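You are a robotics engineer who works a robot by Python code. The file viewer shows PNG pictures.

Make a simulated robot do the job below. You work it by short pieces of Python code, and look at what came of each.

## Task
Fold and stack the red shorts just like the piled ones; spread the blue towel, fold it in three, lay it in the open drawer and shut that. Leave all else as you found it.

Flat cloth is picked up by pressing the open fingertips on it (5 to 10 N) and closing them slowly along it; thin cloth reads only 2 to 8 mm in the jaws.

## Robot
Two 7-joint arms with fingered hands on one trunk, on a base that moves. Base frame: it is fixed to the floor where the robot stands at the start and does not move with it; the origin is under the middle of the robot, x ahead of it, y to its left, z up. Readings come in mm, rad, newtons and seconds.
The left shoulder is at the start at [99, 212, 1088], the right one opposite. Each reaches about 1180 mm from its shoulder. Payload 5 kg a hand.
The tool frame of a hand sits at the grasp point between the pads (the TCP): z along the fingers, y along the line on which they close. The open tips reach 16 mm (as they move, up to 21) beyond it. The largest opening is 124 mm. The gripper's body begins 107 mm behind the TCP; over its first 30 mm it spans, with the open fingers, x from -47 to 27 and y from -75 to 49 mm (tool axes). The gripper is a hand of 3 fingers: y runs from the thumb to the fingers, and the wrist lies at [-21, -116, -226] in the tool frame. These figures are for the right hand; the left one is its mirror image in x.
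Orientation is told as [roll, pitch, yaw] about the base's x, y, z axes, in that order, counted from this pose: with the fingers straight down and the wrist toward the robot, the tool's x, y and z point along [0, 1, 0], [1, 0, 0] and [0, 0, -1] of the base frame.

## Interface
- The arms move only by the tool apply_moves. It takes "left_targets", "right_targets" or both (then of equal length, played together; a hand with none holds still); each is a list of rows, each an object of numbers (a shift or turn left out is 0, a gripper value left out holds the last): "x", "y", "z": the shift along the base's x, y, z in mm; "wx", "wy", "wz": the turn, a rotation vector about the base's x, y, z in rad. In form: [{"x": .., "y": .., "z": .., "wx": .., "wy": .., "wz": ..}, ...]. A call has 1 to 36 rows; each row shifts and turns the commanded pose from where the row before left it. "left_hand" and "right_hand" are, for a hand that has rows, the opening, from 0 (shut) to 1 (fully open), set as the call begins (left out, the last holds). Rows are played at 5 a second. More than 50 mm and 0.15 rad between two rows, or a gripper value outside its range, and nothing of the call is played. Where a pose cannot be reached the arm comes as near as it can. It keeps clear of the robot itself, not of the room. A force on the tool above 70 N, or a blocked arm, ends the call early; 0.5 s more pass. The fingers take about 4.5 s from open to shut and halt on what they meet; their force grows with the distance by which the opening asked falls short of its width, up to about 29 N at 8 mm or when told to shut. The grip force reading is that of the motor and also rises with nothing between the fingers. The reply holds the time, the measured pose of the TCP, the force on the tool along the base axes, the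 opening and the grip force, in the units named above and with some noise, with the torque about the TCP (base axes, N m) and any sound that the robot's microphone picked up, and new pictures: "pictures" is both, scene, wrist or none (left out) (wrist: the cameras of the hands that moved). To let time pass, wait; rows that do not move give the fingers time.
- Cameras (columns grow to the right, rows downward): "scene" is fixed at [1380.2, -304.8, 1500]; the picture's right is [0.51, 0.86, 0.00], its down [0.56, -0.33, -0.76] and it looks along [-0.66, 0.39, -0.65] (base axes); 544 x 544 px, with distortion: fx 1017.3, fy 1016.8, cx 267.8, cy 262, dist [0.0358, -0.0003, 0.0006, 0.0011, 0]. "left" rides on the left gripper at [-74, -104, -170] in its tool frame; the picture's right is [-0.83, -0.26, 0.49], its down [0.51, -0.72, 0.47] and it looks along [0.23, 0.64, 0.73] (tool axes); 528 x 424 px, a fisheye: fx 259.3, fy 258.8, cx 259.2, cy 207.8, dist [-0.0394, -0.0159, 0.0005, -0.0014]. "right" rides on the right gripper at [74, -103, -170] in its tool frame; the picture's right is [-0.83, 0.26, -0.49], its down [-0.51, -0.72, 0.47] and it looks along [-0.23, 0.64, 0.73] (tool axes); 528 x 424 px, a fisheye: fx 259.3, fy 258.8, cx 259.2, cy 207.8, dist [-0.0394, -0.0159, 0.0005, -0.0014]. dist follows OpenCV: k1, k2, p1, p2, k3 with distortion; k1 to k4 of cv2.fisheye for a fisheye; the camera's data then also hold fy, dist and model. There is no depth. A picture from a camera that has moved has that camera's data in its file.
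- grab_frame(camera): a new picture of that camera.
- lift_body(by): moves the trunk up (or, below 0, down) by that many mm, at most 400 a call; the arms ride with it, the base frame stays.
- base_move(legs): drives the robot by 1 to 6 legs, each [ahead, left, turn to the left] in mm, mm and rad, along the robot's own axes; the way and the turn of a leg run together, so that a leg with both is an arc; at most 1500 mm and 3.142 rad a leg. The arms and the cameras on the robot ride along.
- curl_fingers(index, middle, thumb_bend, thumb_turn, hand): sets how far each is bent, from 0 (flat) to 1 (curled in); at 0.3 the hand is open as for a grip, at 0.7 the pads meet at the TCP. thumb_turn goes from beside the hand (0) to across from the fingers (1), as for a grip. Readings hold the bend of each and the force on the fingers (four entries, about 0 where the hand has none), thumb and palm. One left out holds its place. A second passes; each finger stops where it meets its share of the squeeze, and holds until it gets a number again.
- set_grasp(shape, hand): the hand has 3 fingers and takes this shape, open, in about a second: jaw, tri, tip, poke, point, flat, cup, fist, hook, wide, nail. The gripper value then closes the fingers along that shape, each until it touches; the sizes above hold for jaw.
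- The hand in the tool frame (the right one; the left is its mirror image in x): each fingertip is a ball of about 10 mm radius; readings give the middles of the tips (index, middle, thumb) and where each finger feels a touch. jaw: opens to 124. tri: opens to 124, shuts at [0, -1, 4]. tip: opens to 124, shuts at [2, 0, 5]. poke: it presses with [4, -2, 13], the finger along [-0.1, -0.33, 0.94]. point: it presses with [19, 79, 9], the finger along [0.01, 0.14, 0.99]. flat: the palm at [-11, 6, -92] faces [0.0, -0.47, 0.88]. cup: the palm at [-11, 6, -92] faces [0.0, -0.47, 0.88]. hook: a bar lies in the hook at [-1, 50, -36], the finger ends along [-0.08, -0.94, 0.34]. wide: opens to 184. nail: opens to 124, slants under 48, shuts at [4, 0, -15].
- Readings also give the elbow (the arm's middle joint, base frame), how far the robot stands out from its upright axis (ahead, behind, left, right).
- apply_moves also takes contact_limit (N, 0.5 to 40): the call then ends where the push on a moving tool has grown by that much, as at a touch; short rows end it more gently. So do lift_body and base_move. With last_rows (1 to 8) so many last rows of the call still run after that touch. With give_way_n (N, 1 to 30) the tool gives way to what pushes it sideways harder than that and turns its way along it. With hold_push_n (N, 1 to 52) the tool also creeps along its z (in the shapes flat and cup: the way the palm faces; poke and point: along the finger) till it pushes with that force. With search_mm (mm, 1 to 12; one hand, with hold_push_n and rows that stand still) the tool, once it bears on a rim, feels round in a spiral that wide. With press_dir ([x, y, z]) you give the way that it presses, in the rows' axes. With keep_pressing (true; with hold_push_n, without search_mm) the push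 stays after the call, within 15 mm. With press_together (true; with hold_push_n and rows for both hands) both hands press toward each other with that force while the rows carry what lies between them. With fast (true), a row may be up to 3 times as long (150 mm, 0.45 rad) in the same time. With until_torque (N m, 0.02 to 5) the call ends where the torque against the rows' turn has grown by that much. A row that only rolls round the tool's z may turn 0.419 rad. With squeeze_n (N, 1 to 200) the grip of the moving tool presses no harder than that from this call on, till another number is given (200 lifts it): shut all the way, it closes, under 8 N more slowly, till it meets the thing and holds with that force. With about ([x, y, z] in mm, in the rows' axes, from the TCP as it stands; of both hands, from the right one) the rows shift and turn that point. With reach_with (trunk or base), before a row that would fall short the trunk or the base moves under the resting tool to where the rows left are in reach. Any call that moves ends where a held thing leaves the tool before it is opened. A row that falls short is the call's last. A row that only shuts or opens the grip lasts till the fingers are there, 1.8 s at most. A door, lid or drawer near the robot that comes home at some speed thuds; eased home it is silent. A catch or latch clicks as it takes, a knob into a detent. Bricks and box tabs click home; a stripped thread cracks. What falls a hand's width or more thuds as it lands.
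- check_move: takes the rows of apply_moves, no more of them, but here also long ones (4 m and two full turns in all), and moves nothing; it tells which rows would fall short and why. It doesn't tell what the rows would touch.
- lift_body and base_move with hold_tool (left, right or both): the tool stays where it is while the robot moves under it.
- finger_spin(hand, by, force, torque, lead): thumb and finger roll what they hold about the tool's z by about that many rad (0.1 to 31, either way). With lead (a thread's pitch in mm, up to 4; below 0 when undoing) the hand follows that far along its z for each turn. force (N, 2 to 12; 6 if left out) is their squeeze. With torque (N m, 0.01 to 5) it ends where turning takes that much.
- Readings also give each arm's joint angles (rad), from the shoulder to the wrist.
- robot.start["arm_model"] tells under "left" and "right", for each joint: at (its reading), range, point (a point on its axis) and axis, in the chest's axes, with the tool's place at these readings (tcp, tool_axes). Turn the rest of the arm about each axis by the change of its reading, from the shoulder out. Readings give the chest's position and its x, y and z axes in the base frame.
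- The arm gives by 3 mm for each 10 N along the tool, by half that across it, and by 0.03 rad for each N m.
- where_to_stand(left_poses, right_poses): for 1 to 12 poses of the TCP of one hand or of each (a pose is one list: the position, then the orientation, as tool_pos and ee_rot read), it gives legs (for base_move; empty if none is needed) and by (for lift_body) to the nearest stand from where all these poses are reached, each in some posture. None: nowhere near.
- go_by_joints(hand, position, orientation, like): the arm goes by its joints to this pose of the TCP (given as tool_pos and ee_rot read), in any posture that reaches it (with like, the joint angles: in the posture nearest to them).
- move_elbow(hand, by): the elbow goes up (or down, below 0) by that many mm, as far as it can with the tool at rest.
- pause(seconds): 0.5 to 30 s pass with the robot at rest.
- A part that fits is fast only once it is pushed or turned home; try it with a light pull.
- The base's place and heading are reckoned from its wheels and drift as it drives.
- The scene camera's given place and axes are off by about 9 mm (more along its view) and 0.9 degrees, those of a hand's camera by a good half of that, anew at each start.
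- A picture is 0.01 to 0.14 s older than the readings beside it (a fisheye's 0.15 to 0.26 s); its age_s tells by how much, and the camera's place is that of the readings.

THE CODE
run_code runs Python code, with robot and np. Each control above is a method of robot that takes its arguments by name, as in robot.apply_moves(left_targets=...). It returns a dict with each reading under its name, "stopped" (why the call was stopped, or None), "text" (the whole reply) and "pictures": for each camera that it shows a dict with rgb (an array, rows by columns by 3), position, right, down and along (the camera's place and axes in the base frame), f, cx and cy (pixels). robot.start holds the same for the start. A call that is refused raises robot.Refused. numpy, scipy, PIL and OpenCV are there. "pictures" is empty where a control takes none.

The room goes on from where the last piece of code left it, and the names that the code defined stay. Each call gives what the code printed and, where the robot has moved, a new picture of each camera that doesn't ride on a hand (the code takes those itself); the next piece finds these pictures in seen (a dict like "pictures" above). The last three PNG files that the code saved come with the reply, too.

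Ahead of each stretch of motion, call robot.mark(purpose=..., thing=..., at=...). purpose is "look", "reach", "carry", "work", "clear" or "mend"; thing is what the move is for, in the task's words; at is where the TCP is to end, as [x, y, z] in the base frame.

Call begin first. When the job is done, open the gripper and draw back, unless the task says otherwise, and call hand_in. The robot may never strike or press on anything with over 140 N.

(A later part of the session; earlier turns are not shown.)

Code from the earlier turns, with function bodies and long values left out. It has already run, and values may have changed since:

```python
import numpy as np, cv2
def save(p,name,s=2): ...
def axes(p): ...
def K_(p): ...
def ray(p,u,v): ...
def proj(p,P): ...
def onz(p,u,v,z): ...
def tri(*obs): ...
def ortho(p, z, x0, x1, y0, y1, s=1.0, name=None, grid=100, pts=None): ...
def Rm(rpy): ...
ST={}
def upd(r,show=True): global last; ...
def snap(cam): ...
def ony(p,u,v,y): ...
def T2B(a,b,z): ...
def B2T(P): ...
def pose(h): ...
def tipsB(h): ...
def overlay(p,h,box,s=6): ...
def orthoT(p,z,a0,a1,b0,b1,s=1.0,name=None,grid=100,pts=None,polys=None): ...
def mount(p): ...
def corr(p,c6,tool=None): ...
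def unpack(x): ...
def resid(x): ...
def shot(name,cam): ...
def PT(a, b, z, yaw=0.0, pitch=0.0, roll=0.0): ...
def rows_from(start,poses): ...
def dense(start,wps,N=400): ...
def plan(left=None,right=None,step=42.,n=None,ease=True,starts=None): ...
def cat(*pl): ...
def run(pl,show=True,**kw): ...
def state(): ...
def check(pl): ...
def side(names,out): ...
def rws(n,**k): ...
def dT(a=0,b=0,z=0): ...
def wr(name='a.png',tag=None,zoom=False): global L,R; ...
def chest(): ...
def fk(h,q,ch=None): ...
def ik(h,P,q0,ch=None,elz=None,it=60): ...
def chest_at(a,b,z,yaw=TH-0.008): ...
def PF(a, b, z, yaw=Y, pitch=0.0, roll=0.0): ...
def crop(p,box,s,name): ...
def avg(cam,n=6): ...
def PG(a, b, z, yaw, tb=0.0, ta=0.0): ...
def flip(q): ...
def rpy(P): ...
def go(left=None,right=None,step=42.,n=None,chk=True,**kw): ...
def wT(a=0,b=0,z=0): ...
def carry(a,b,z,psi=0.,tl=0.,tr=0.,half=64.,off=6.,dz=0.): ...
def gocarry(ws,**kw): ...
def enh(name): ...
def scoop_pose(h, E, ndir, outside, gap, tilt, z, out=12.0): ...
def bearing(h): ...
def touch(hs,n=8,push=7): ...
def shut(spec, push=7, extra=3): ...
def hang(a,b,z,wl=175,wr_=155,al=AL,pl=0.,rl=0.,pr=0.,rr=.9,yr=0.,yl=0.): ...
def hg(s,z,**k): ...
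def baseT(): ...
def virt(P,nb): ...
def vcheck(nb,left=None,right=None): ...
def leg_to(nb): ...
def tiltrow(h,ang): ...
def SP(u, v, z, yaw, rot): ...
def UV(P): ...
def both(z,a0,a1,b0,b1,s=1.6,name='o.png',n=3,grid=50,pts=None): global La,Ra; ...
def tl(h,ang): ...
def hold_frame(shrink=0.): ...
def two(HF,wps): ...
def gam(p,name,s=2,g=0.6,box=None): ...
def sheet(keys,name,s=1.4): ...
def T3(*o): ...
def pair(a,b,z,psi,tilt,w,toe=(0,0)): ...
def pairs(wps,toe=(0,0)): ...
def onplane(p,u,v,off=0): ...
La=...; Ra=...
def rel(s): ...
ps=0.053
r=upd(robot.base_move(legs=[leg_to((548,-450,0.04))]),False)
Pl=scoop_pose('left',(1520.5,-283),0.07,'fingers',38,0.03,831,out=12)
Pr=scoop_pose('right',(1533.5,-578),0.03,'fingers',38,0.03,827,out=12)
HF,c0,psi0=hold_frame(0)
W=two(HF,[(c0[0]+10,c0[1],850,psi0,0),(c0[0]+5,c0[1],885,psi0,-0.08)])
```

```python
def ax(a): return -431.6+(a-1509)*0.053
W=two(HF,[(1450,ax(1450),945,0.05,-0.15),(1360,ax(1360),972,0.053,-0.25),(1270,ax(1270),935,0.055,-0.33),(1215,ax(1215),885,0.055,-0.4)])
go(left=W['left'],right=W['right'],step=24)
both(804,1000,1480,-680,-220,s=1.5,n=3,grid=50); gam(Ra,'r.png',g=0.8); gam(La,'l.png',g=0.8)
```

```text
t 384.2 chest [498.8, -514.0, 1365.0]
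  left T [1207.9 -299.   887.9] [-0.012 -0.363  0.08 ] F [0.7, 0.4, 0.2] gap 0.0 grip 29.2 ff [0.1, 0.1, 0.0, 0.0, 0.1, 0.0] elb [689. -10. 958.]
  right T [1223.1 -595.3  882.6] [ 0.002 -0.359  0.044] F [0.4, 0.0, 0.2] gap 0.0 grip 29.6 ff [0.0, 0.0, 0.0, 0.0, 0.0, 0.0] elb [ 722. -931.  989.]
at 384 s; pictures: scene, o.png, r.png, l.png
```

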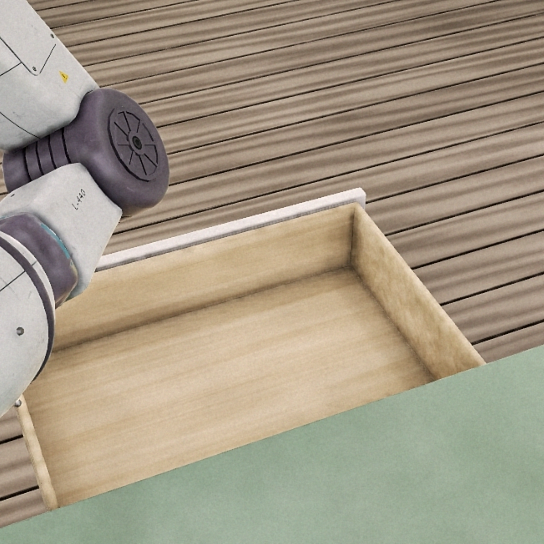

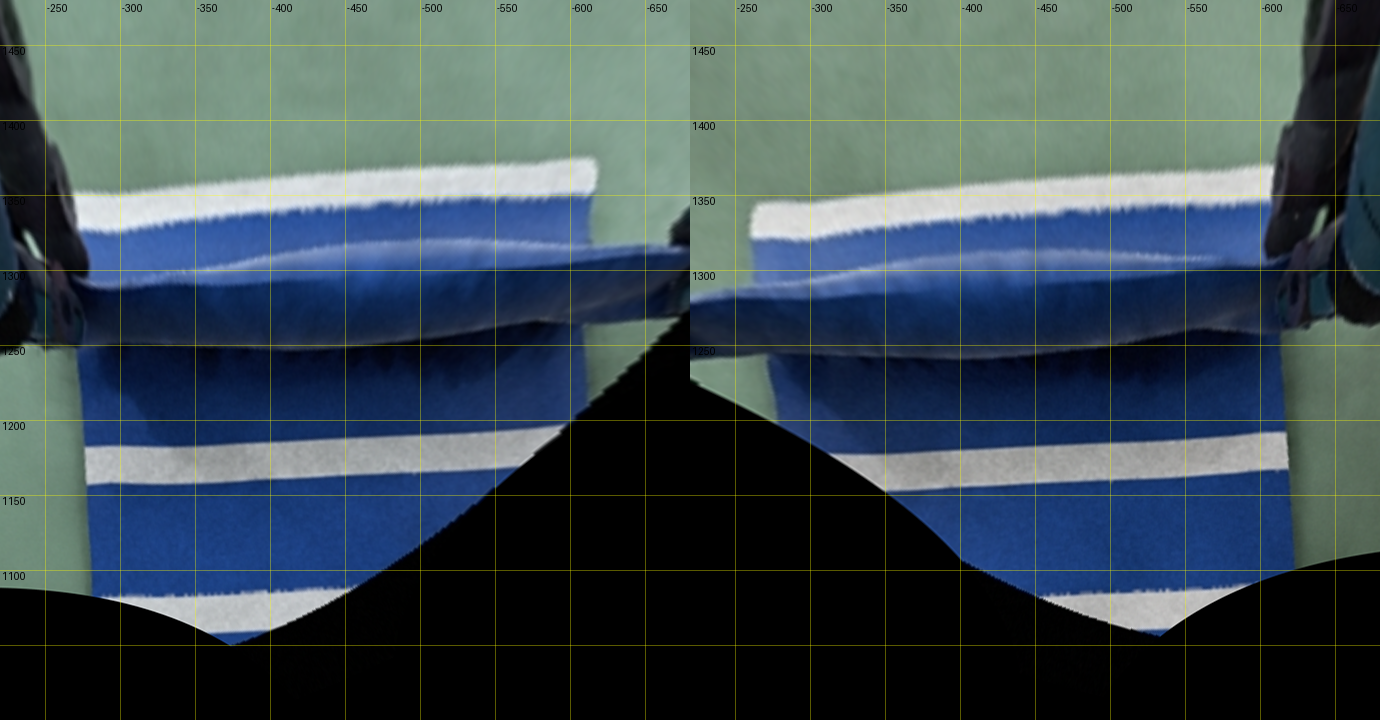

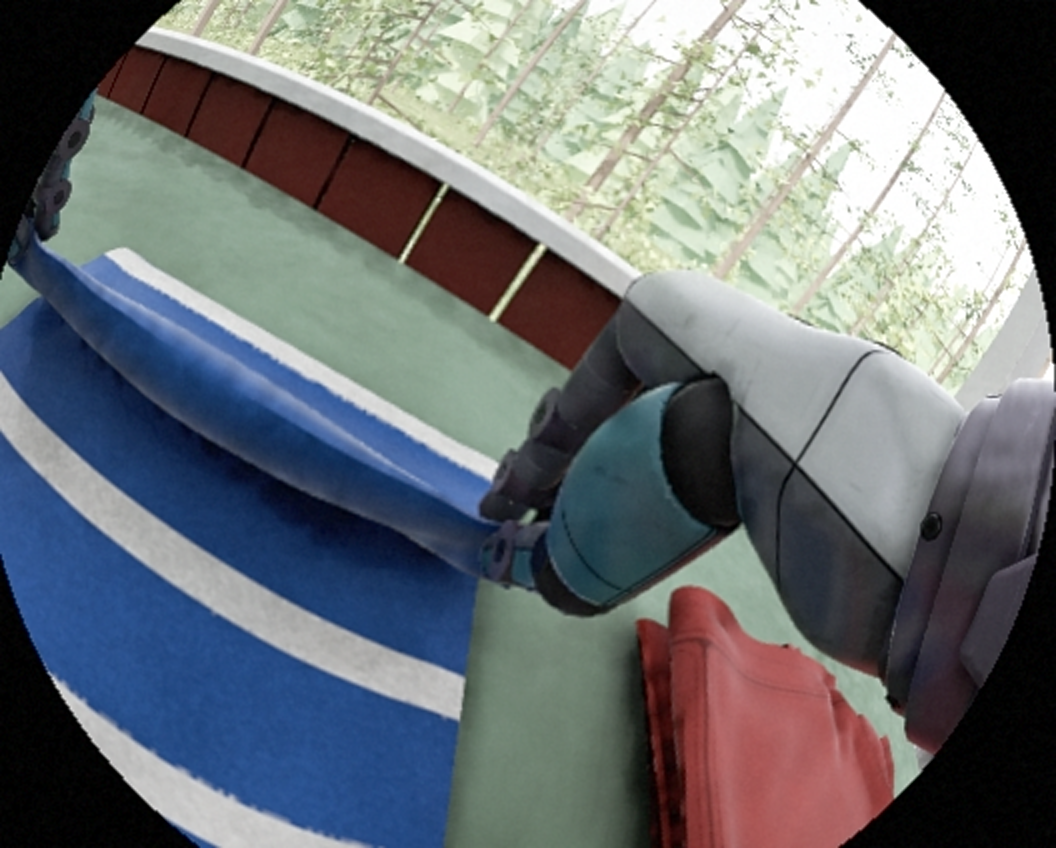

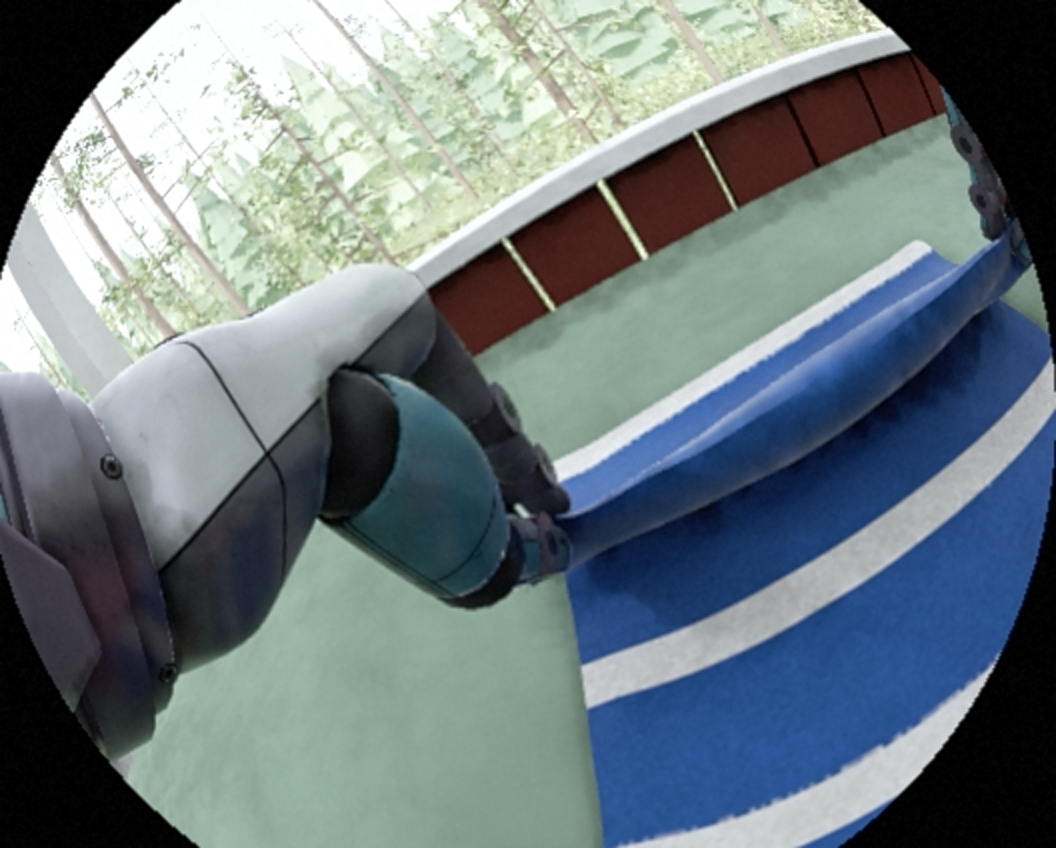

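```python
HF2={h:(HF[h][0]*np.array([1,1.008,1]),HF[h][1]) for h in HF}
W=two(HF2,[(1200,-447.5,858,0.045,-0.65),(1192,-448,838,0.04,-0.84)])
go(left=W['left'],right=W['right'],step=24)
La=avg('left',2);Ra=avg('right',2); gam(Ra,'r.png',g=0.7); gam(La,'l.png',g=0.7)
```

```text
t 386.5 chest [499.1, -514.0, 1364.7]
  left T [1185.7 -299.3  840.9] [-0.03  -0.815  0.086] F [0.2, 0.7, 0.7] gap 0.0 grip 28.6 ff [0.0, 0.1, 0.0, 0.0, 0.0, 0.0] elb [566. -56. 918.]
  right T [1197.7 -596.2  836.1] [ 0.023 -0.815  0.014] F [0.3, -0.2, 0.8] gap 0.0 grip 28.7 ff [0.1, 0.0, 0.0, 0.1, 0.0, 0.1] elb [ 587. -872.  929.]
at 387 s; pictures: scene, r.png, l.png
```

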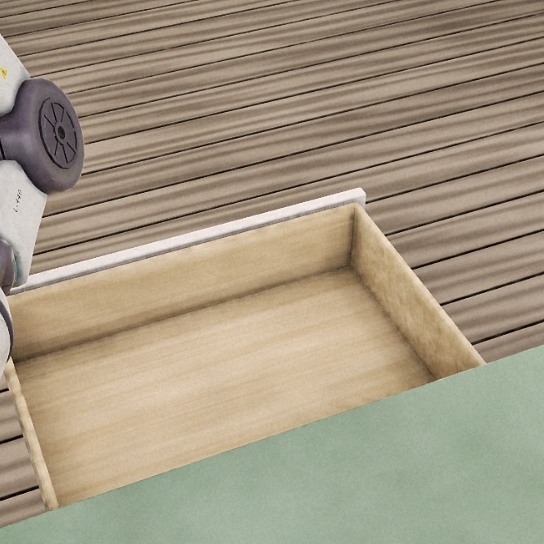

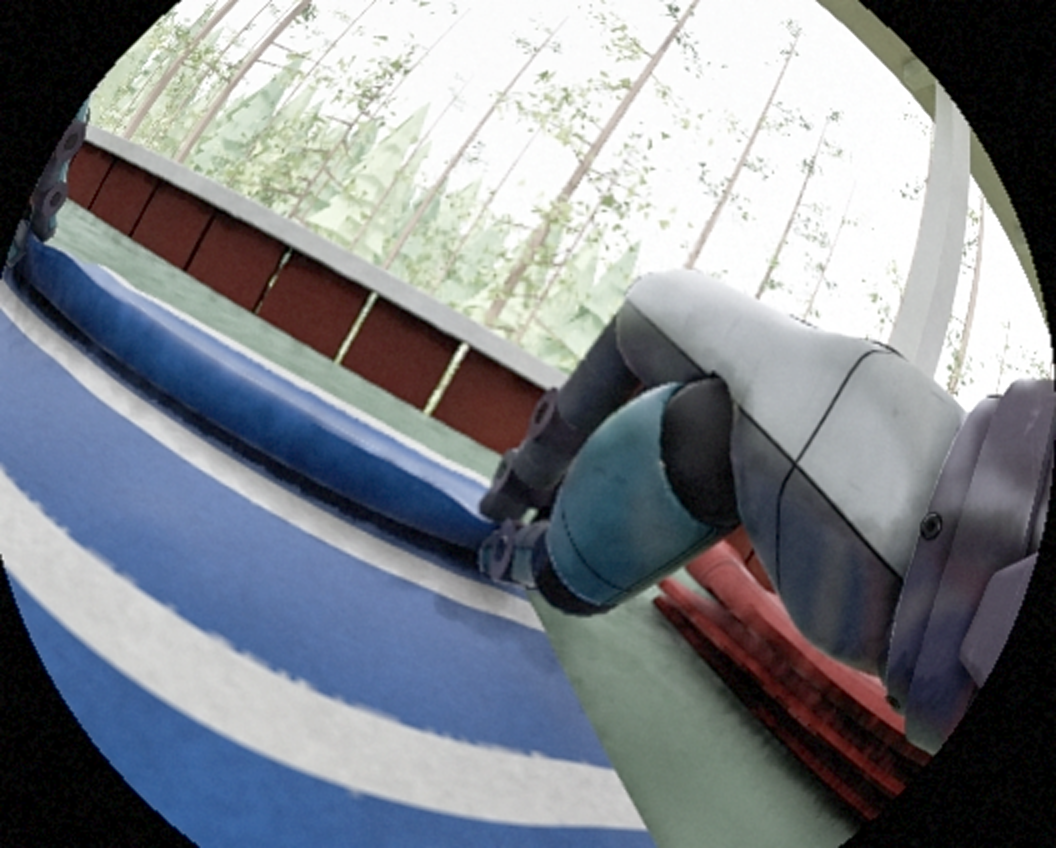

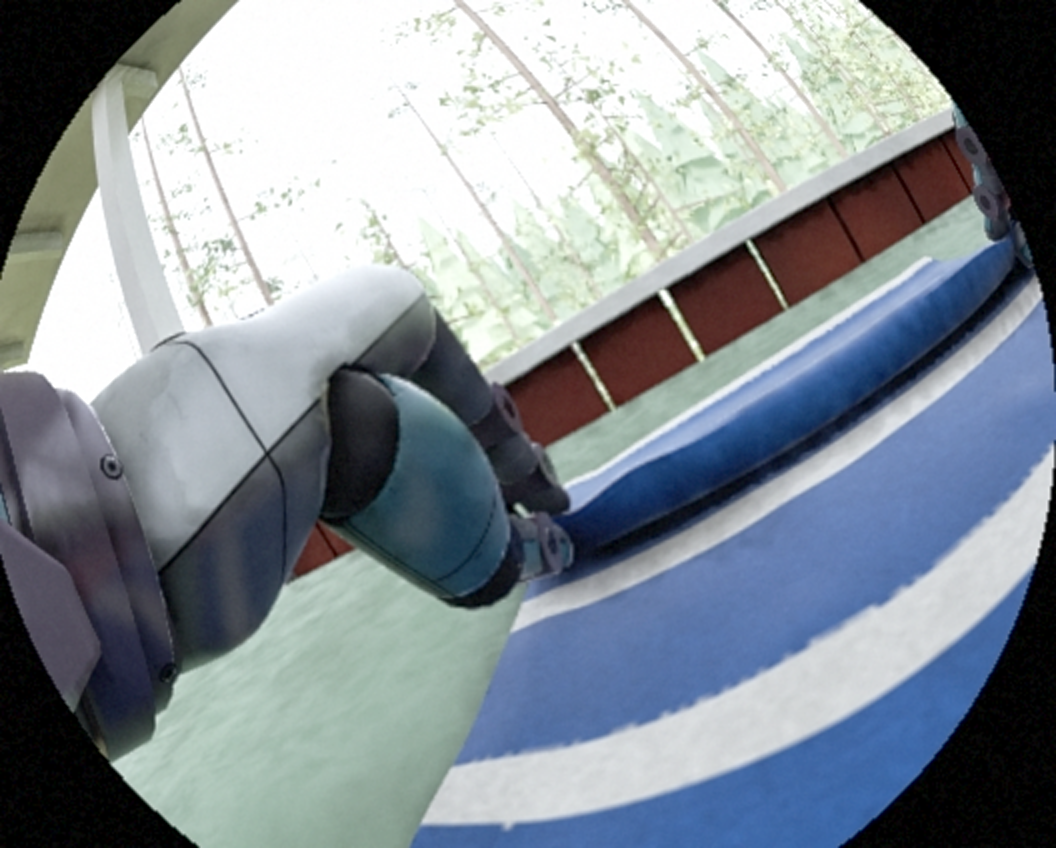

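```python
robot.mark(purpose='clear',thing='blue towel',at=T2B(1120,-605,900).tolist())
def rel(s): return [dT(0,0,1),dT(0,0,2),dT(0,0,2),dT(0,0,0),dT(-2,s*.5,0),dT(-6,s*1,1),dT(-10,s*1,2),dT(-12,s*1,8),dT(-12,s*1,16)]
pl={'left_targets':rel(1),'right_targets':rel(-1)}
run(pl,left_hand=0.22,right_hand=0.22,show=False)
W=pairs([(1110,-450,930,0.04,-0.45,300),(1075,-453,985,0.04,0.0,298)])
go(left=W['left'],right=W['right'],left_hand=0.31,right_hand=0.31)
both(805,900,1440,-680,-220,s=1.5,n=3,grid=50); gam(Ra,'r.png',g=0.8); gam(La,'l.png',g=0.8)
```

```text
t 391.4 chest [499.0, -513.8, 1364.6]
  left T [1068.7 -304.1  985. ] [-0.007  0.     0.033] F [0.8, 0.8, 0.0] gap 38.2 grip 0.0 ff [0.0, 0.0, 0.1, 0.0, 0.0, 0.1] elb [711.  -3. 969.]
  right T [1081.4 -601.5  985.9] [-0.001 -0.003  0.043] F [0.8, -0.7, 0.0] gap 38.4 grip 0.0 ff [0.0, 0.0, 0.1, 0.0, 0.0, 0.0] elb [ 736. -946. 1005.]
at 391 s; pictures: scene, o.png, r.png, l.png
```

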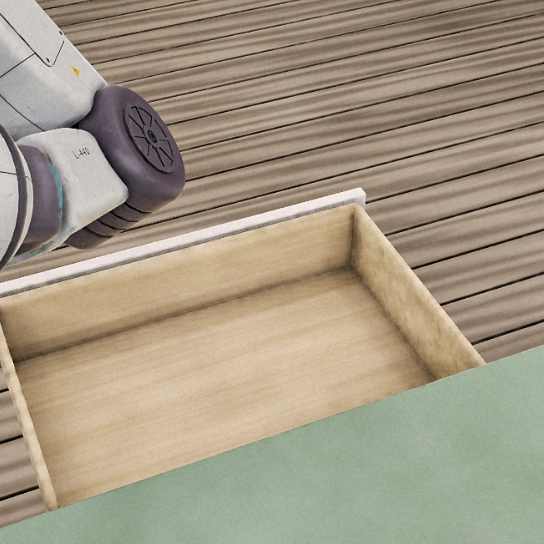

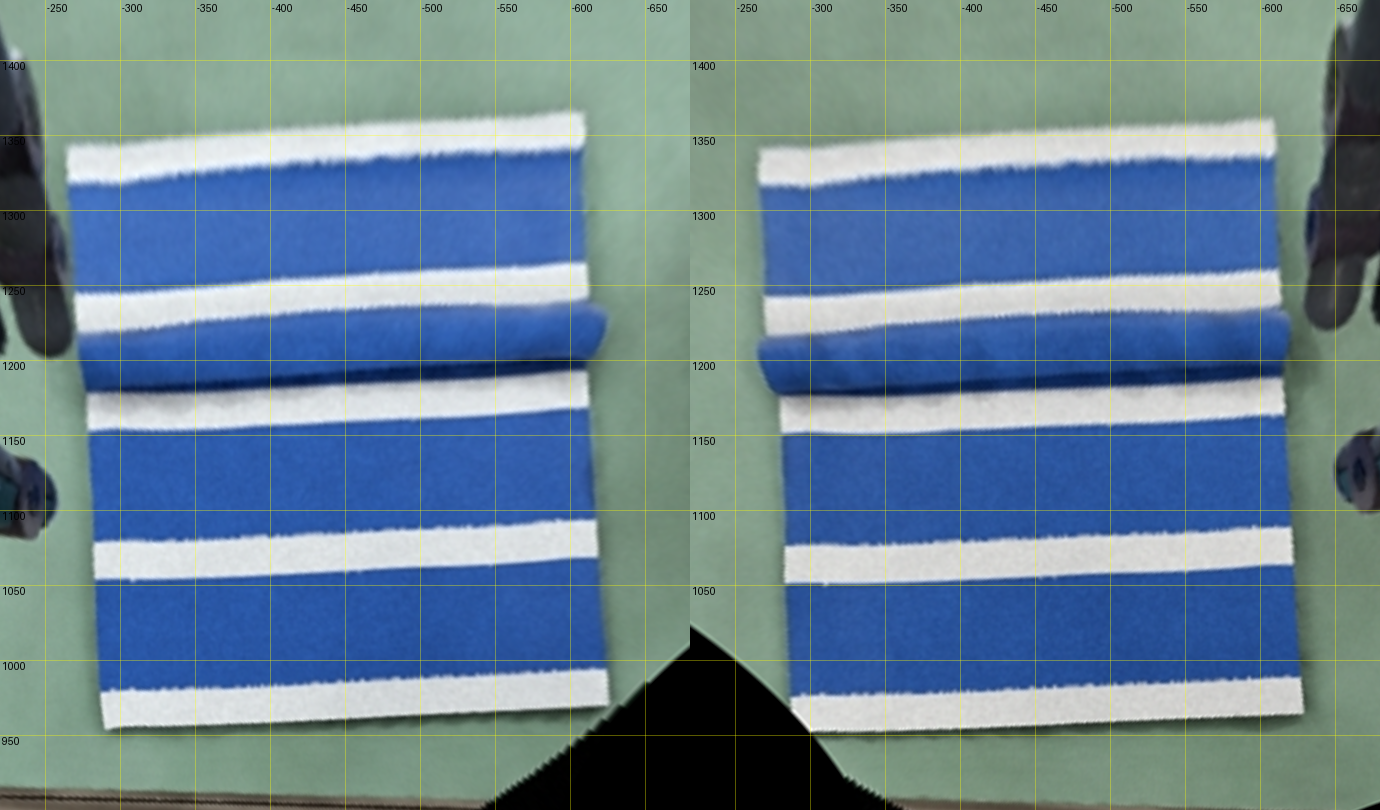

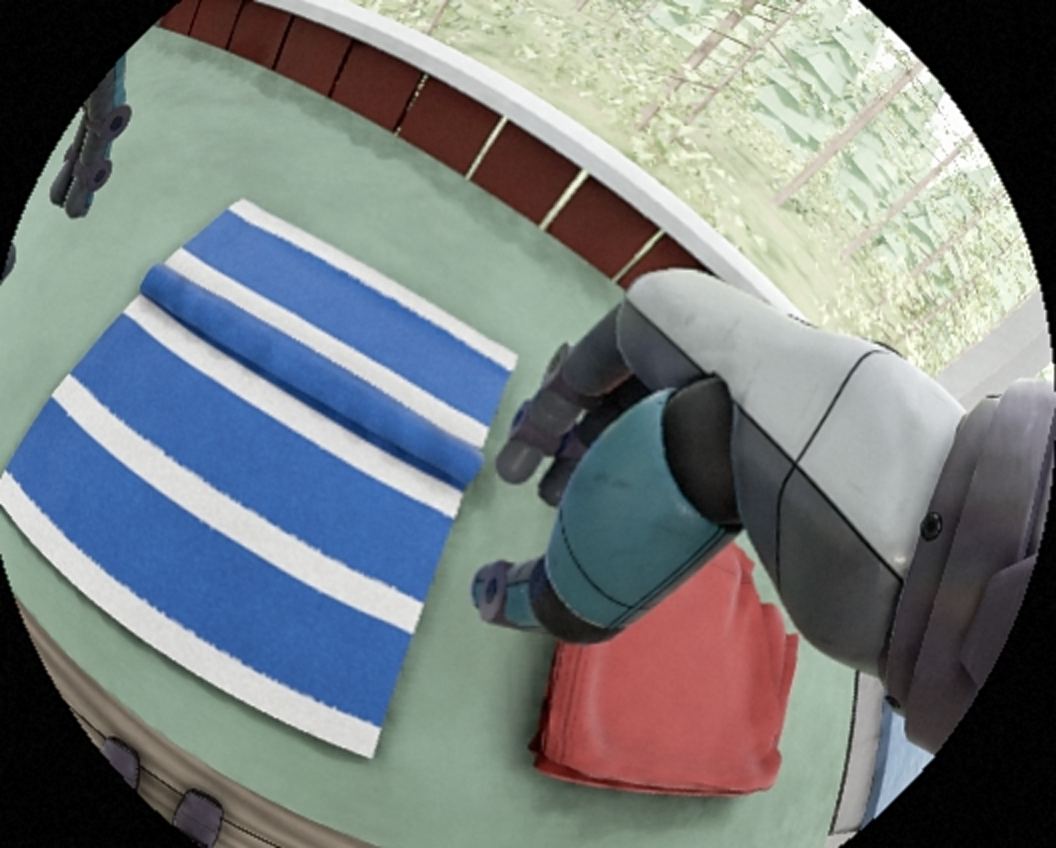

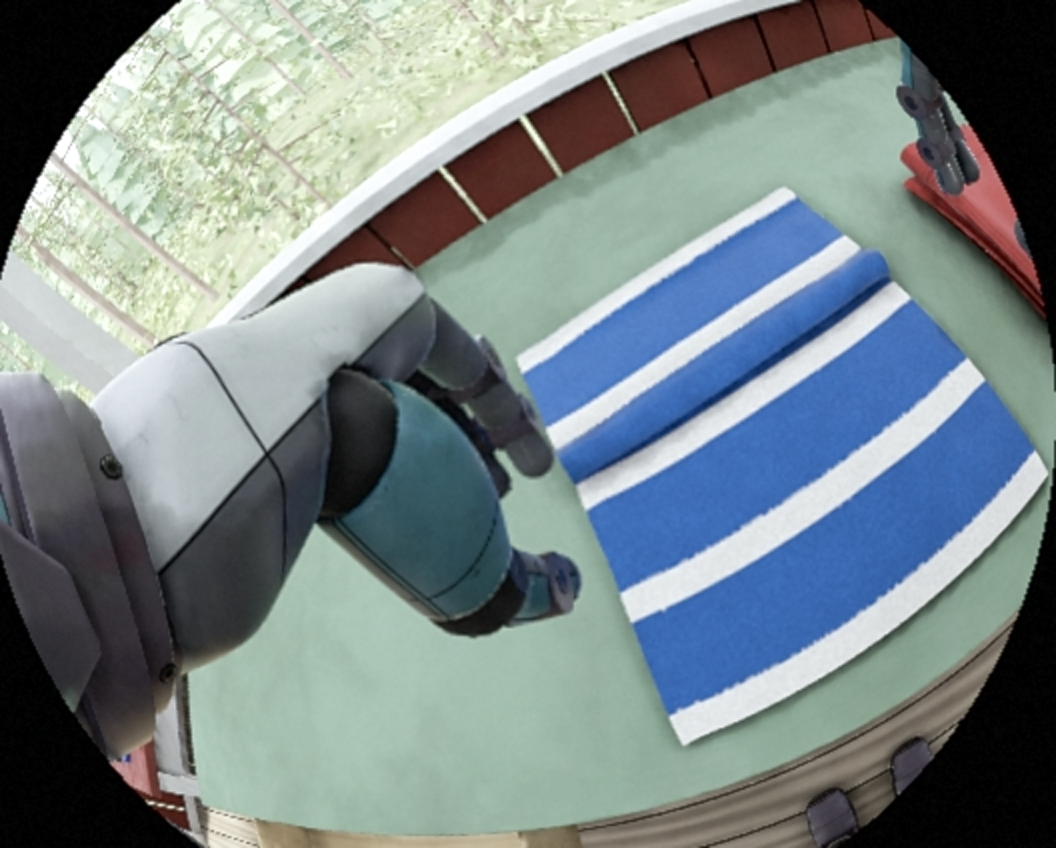

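```python
robot.mark(purpose='mend',thing='blue towel',at=T2B(1140,-555,840).tolist())
def tipat(h,a,b,zb,yaw,pitch,which=(0,1)):
    R=PT(0,0,0,yaw,pitch)[1]; t=np.array(ST[h+'_fingertips'])[list(which)]@R.T; off=t.mean(0); off[2]=t[:,2].min()
    return (T2B(a,b,zb+10)-off,R)
zl,zr=812.5,808.3
go(left=[tipat('left',1215,-335,880,0.05,0.3),tipat('left',1248,-335,835,0.05,0.42),tipat('left',1246,-335,zl,0.05,0.42)],
   right=[tipat('right',1228,-555,876,0.05,0.3),tipat('right',1259,-555,831,0.05,0.42),tipat('right',1257,-555,zr,0.05,0.42)],show=False)
rows=[dT(-x,-x*.04,z) for x,z in[(5,0),(10,0),(12,0),(12,0),(12,0),(12,1),(12,2),(10,2),(8,3)]]
run({'left_targets':rows,'right_targets':rows})
La=avg('left',2);Ra=avg('right',2); gam(Ra,'r.png',g=0.7); gam(La,'l.png',g=0.7)
```

```text
t 395.8 chest [498.4, -513.9, 1365.1]
  left T [1129.2 -343.2  846.8] [0.005 0.417 0.061] F [0.8, 0.1, -0.3] gap 39.4 grip 0.0 ff [0.0, 0.0, 0.0, 0.0, 0.0, 0.1] elb [772. -82. 957.]
  right T [1140.  -556.9  843.8] [-0.002  0.415  0.051] F [0.7, -0.2, 0.3] gap 38.9 grip 0.0 ff [0.0, 0.0, 0.1, 0.1, 0.1, 0.1] elb [ 803. -858.  982.]
at 396 s; pictures: scene, r.png, l.png
```

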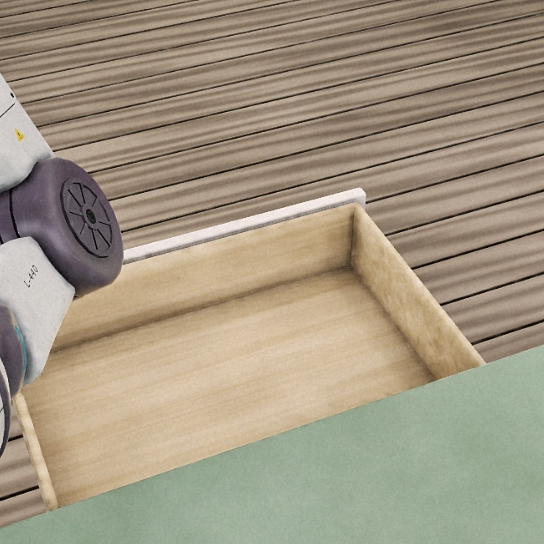

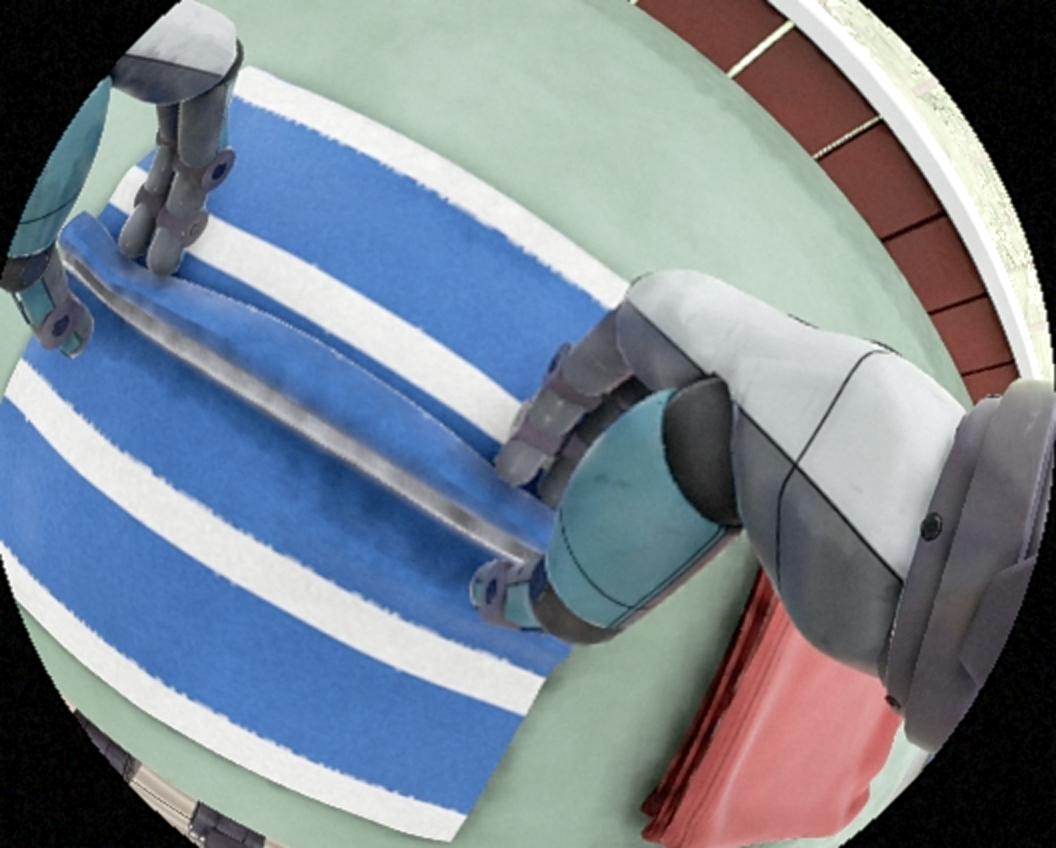

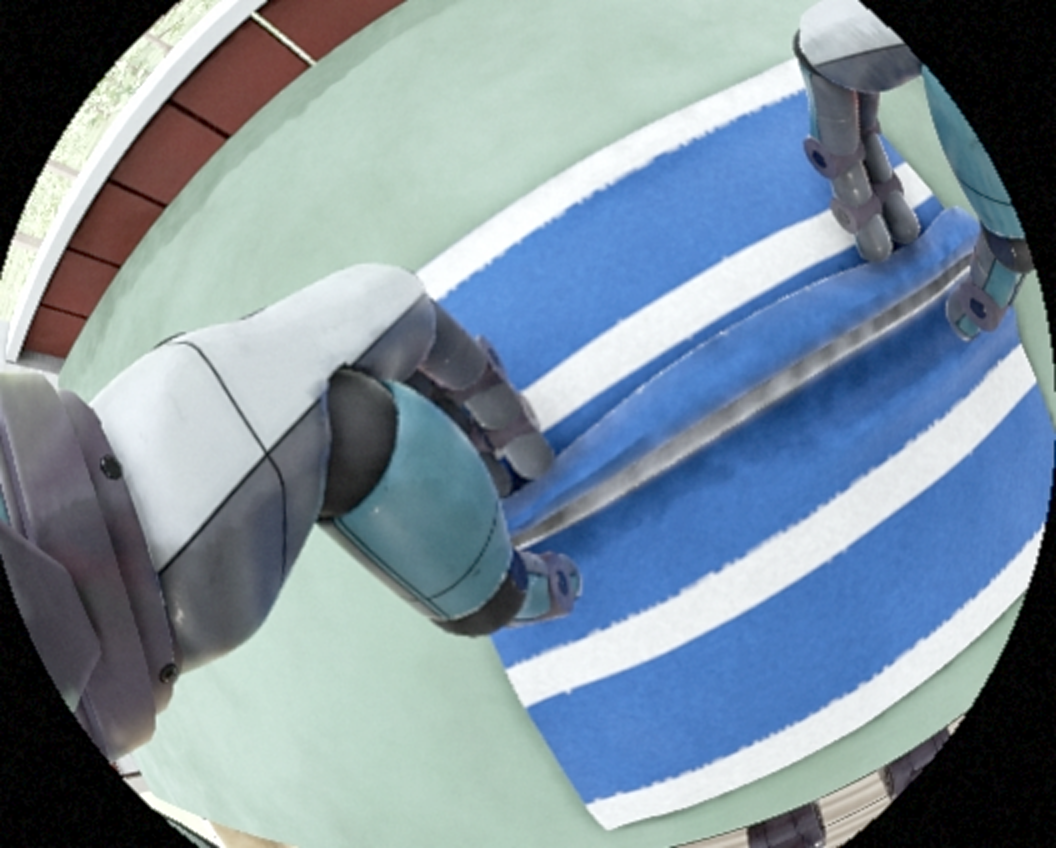

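```python
both(806,930,1400,-660,-240,s=1.7,n=4,grid=25); gam(Ra,'r.png',s=5,g=0.7,box=(0,60,290,300)); gam(La,'l.png',s=5,g=0.7,box=(240,60,528,300))
```

```text
at 396 s; pictures: o.png, r.png, l.png
```

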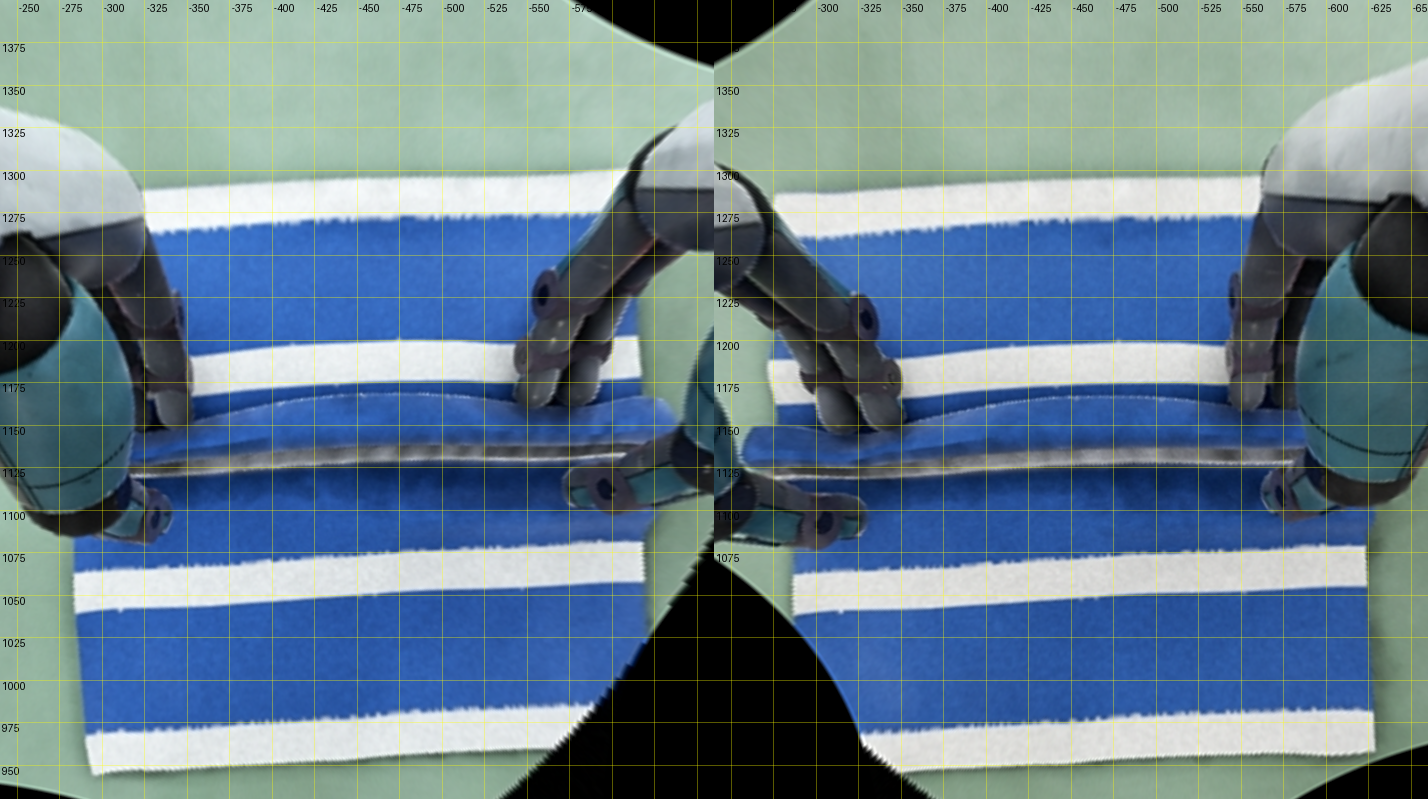

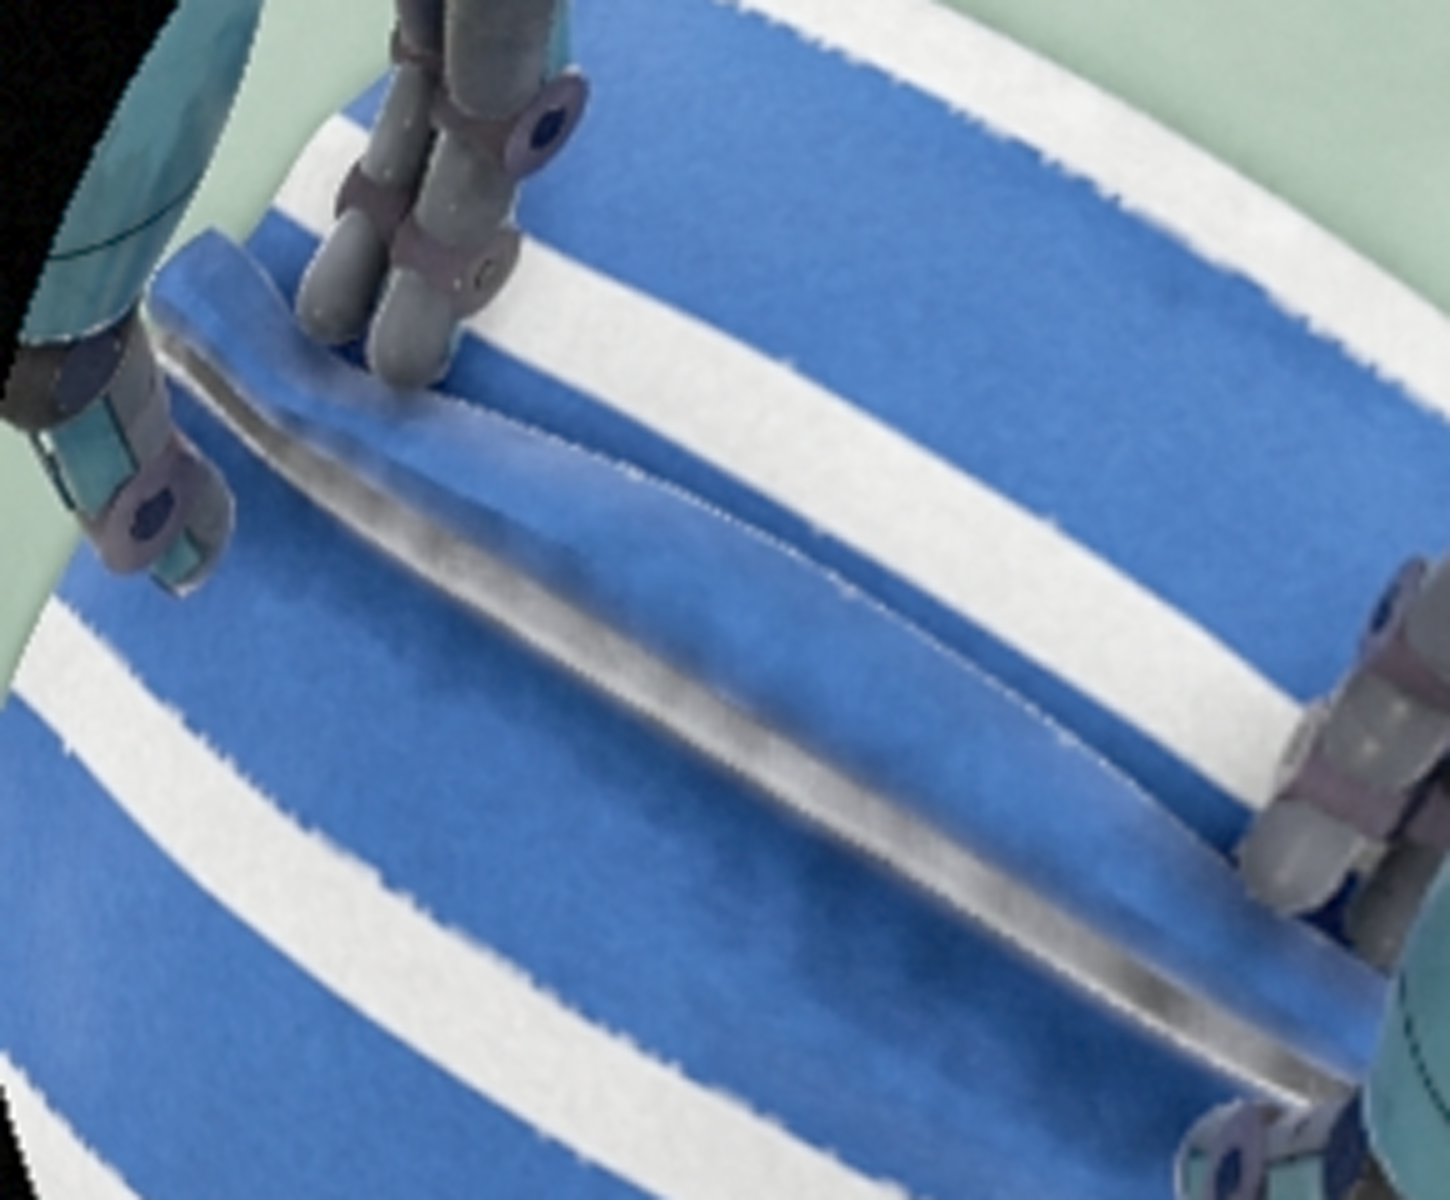

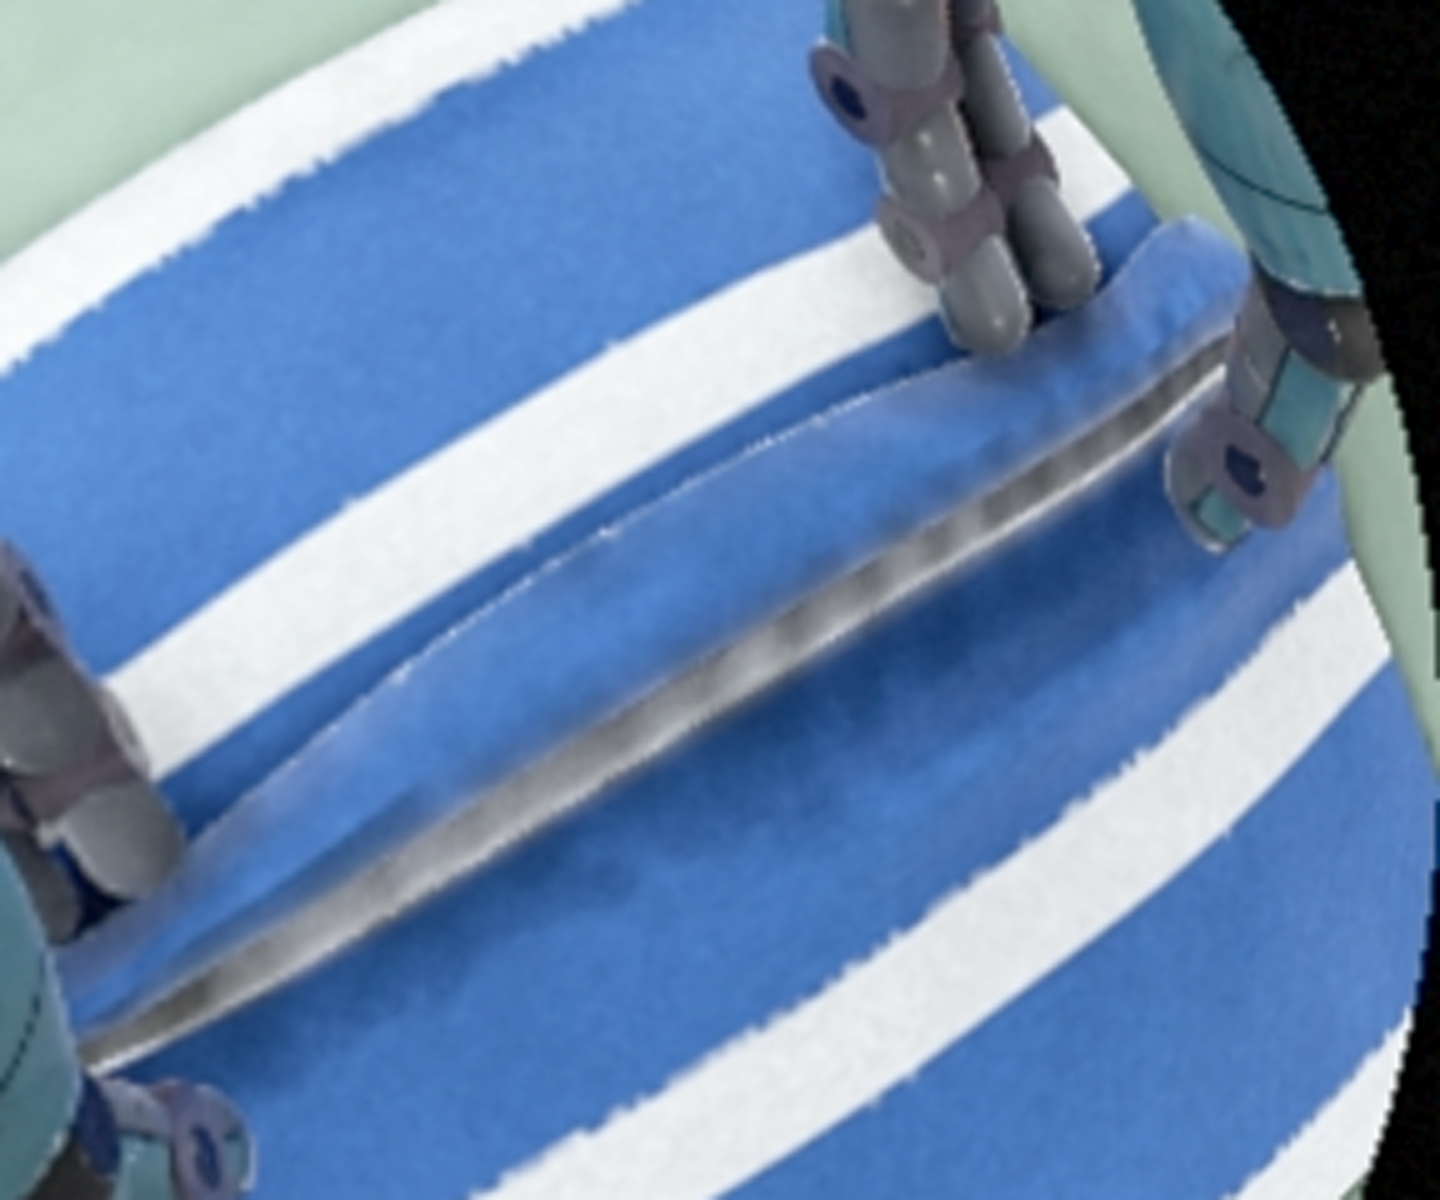

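```python
rows=[dT(5,0,-3),dT(4,0,-4),dT(0,0,-3)]
run({'left_targets':rows,'right_targets':rows},show=False)
print([B2T(t).round(1) for t in tipsB('left')[:2]],[B2T(t).round(1) for t in tipsB('right')[:2]],ST['left_force'],ST['right_force'])
rows=[dT(x,x*.04,0) for x in(5,9,11,11,11,8,5)]
run({'left_targets':rows,'right_targets':rows})
both(806,930,1400,-660,-240,s=1.7,n=3,grid=25)
```

```text
[array([1161.8, -350.1,  821. ]), array([1162.4, -327.6,  821.6])] [array([1172.7, -547.2,  818.1]), array([1174.8, -571.4,  817.7])] [0.8, 0.1, 2.0] [1.3, -0.4, 2.5]
t 398.9 chest [497.9, -513.9, 1365.1]
  left T [1197.4 -341.1  837.8] [0.005 0.417 0.061] F [0.3, 0.5, 1.3] gap 39.4 grip 0.0 ff [0.1, 0.1, 0.0, 0.1, 0.1, 0.0] elb [ 816. -102.  974.]
  right T [1209.4 -554.3  833.7] [-0.002  0.417  0.051] F [-0.6, 0.1, 3.0] gap 39.4 grip 0.0 ff [0.1, 0.0, 0.0, 0.0, 0.0, 0.0] elb [ 845. -829.  995.]
at 399 s; pictures: scene, o1.png, o2.png, o.png
```

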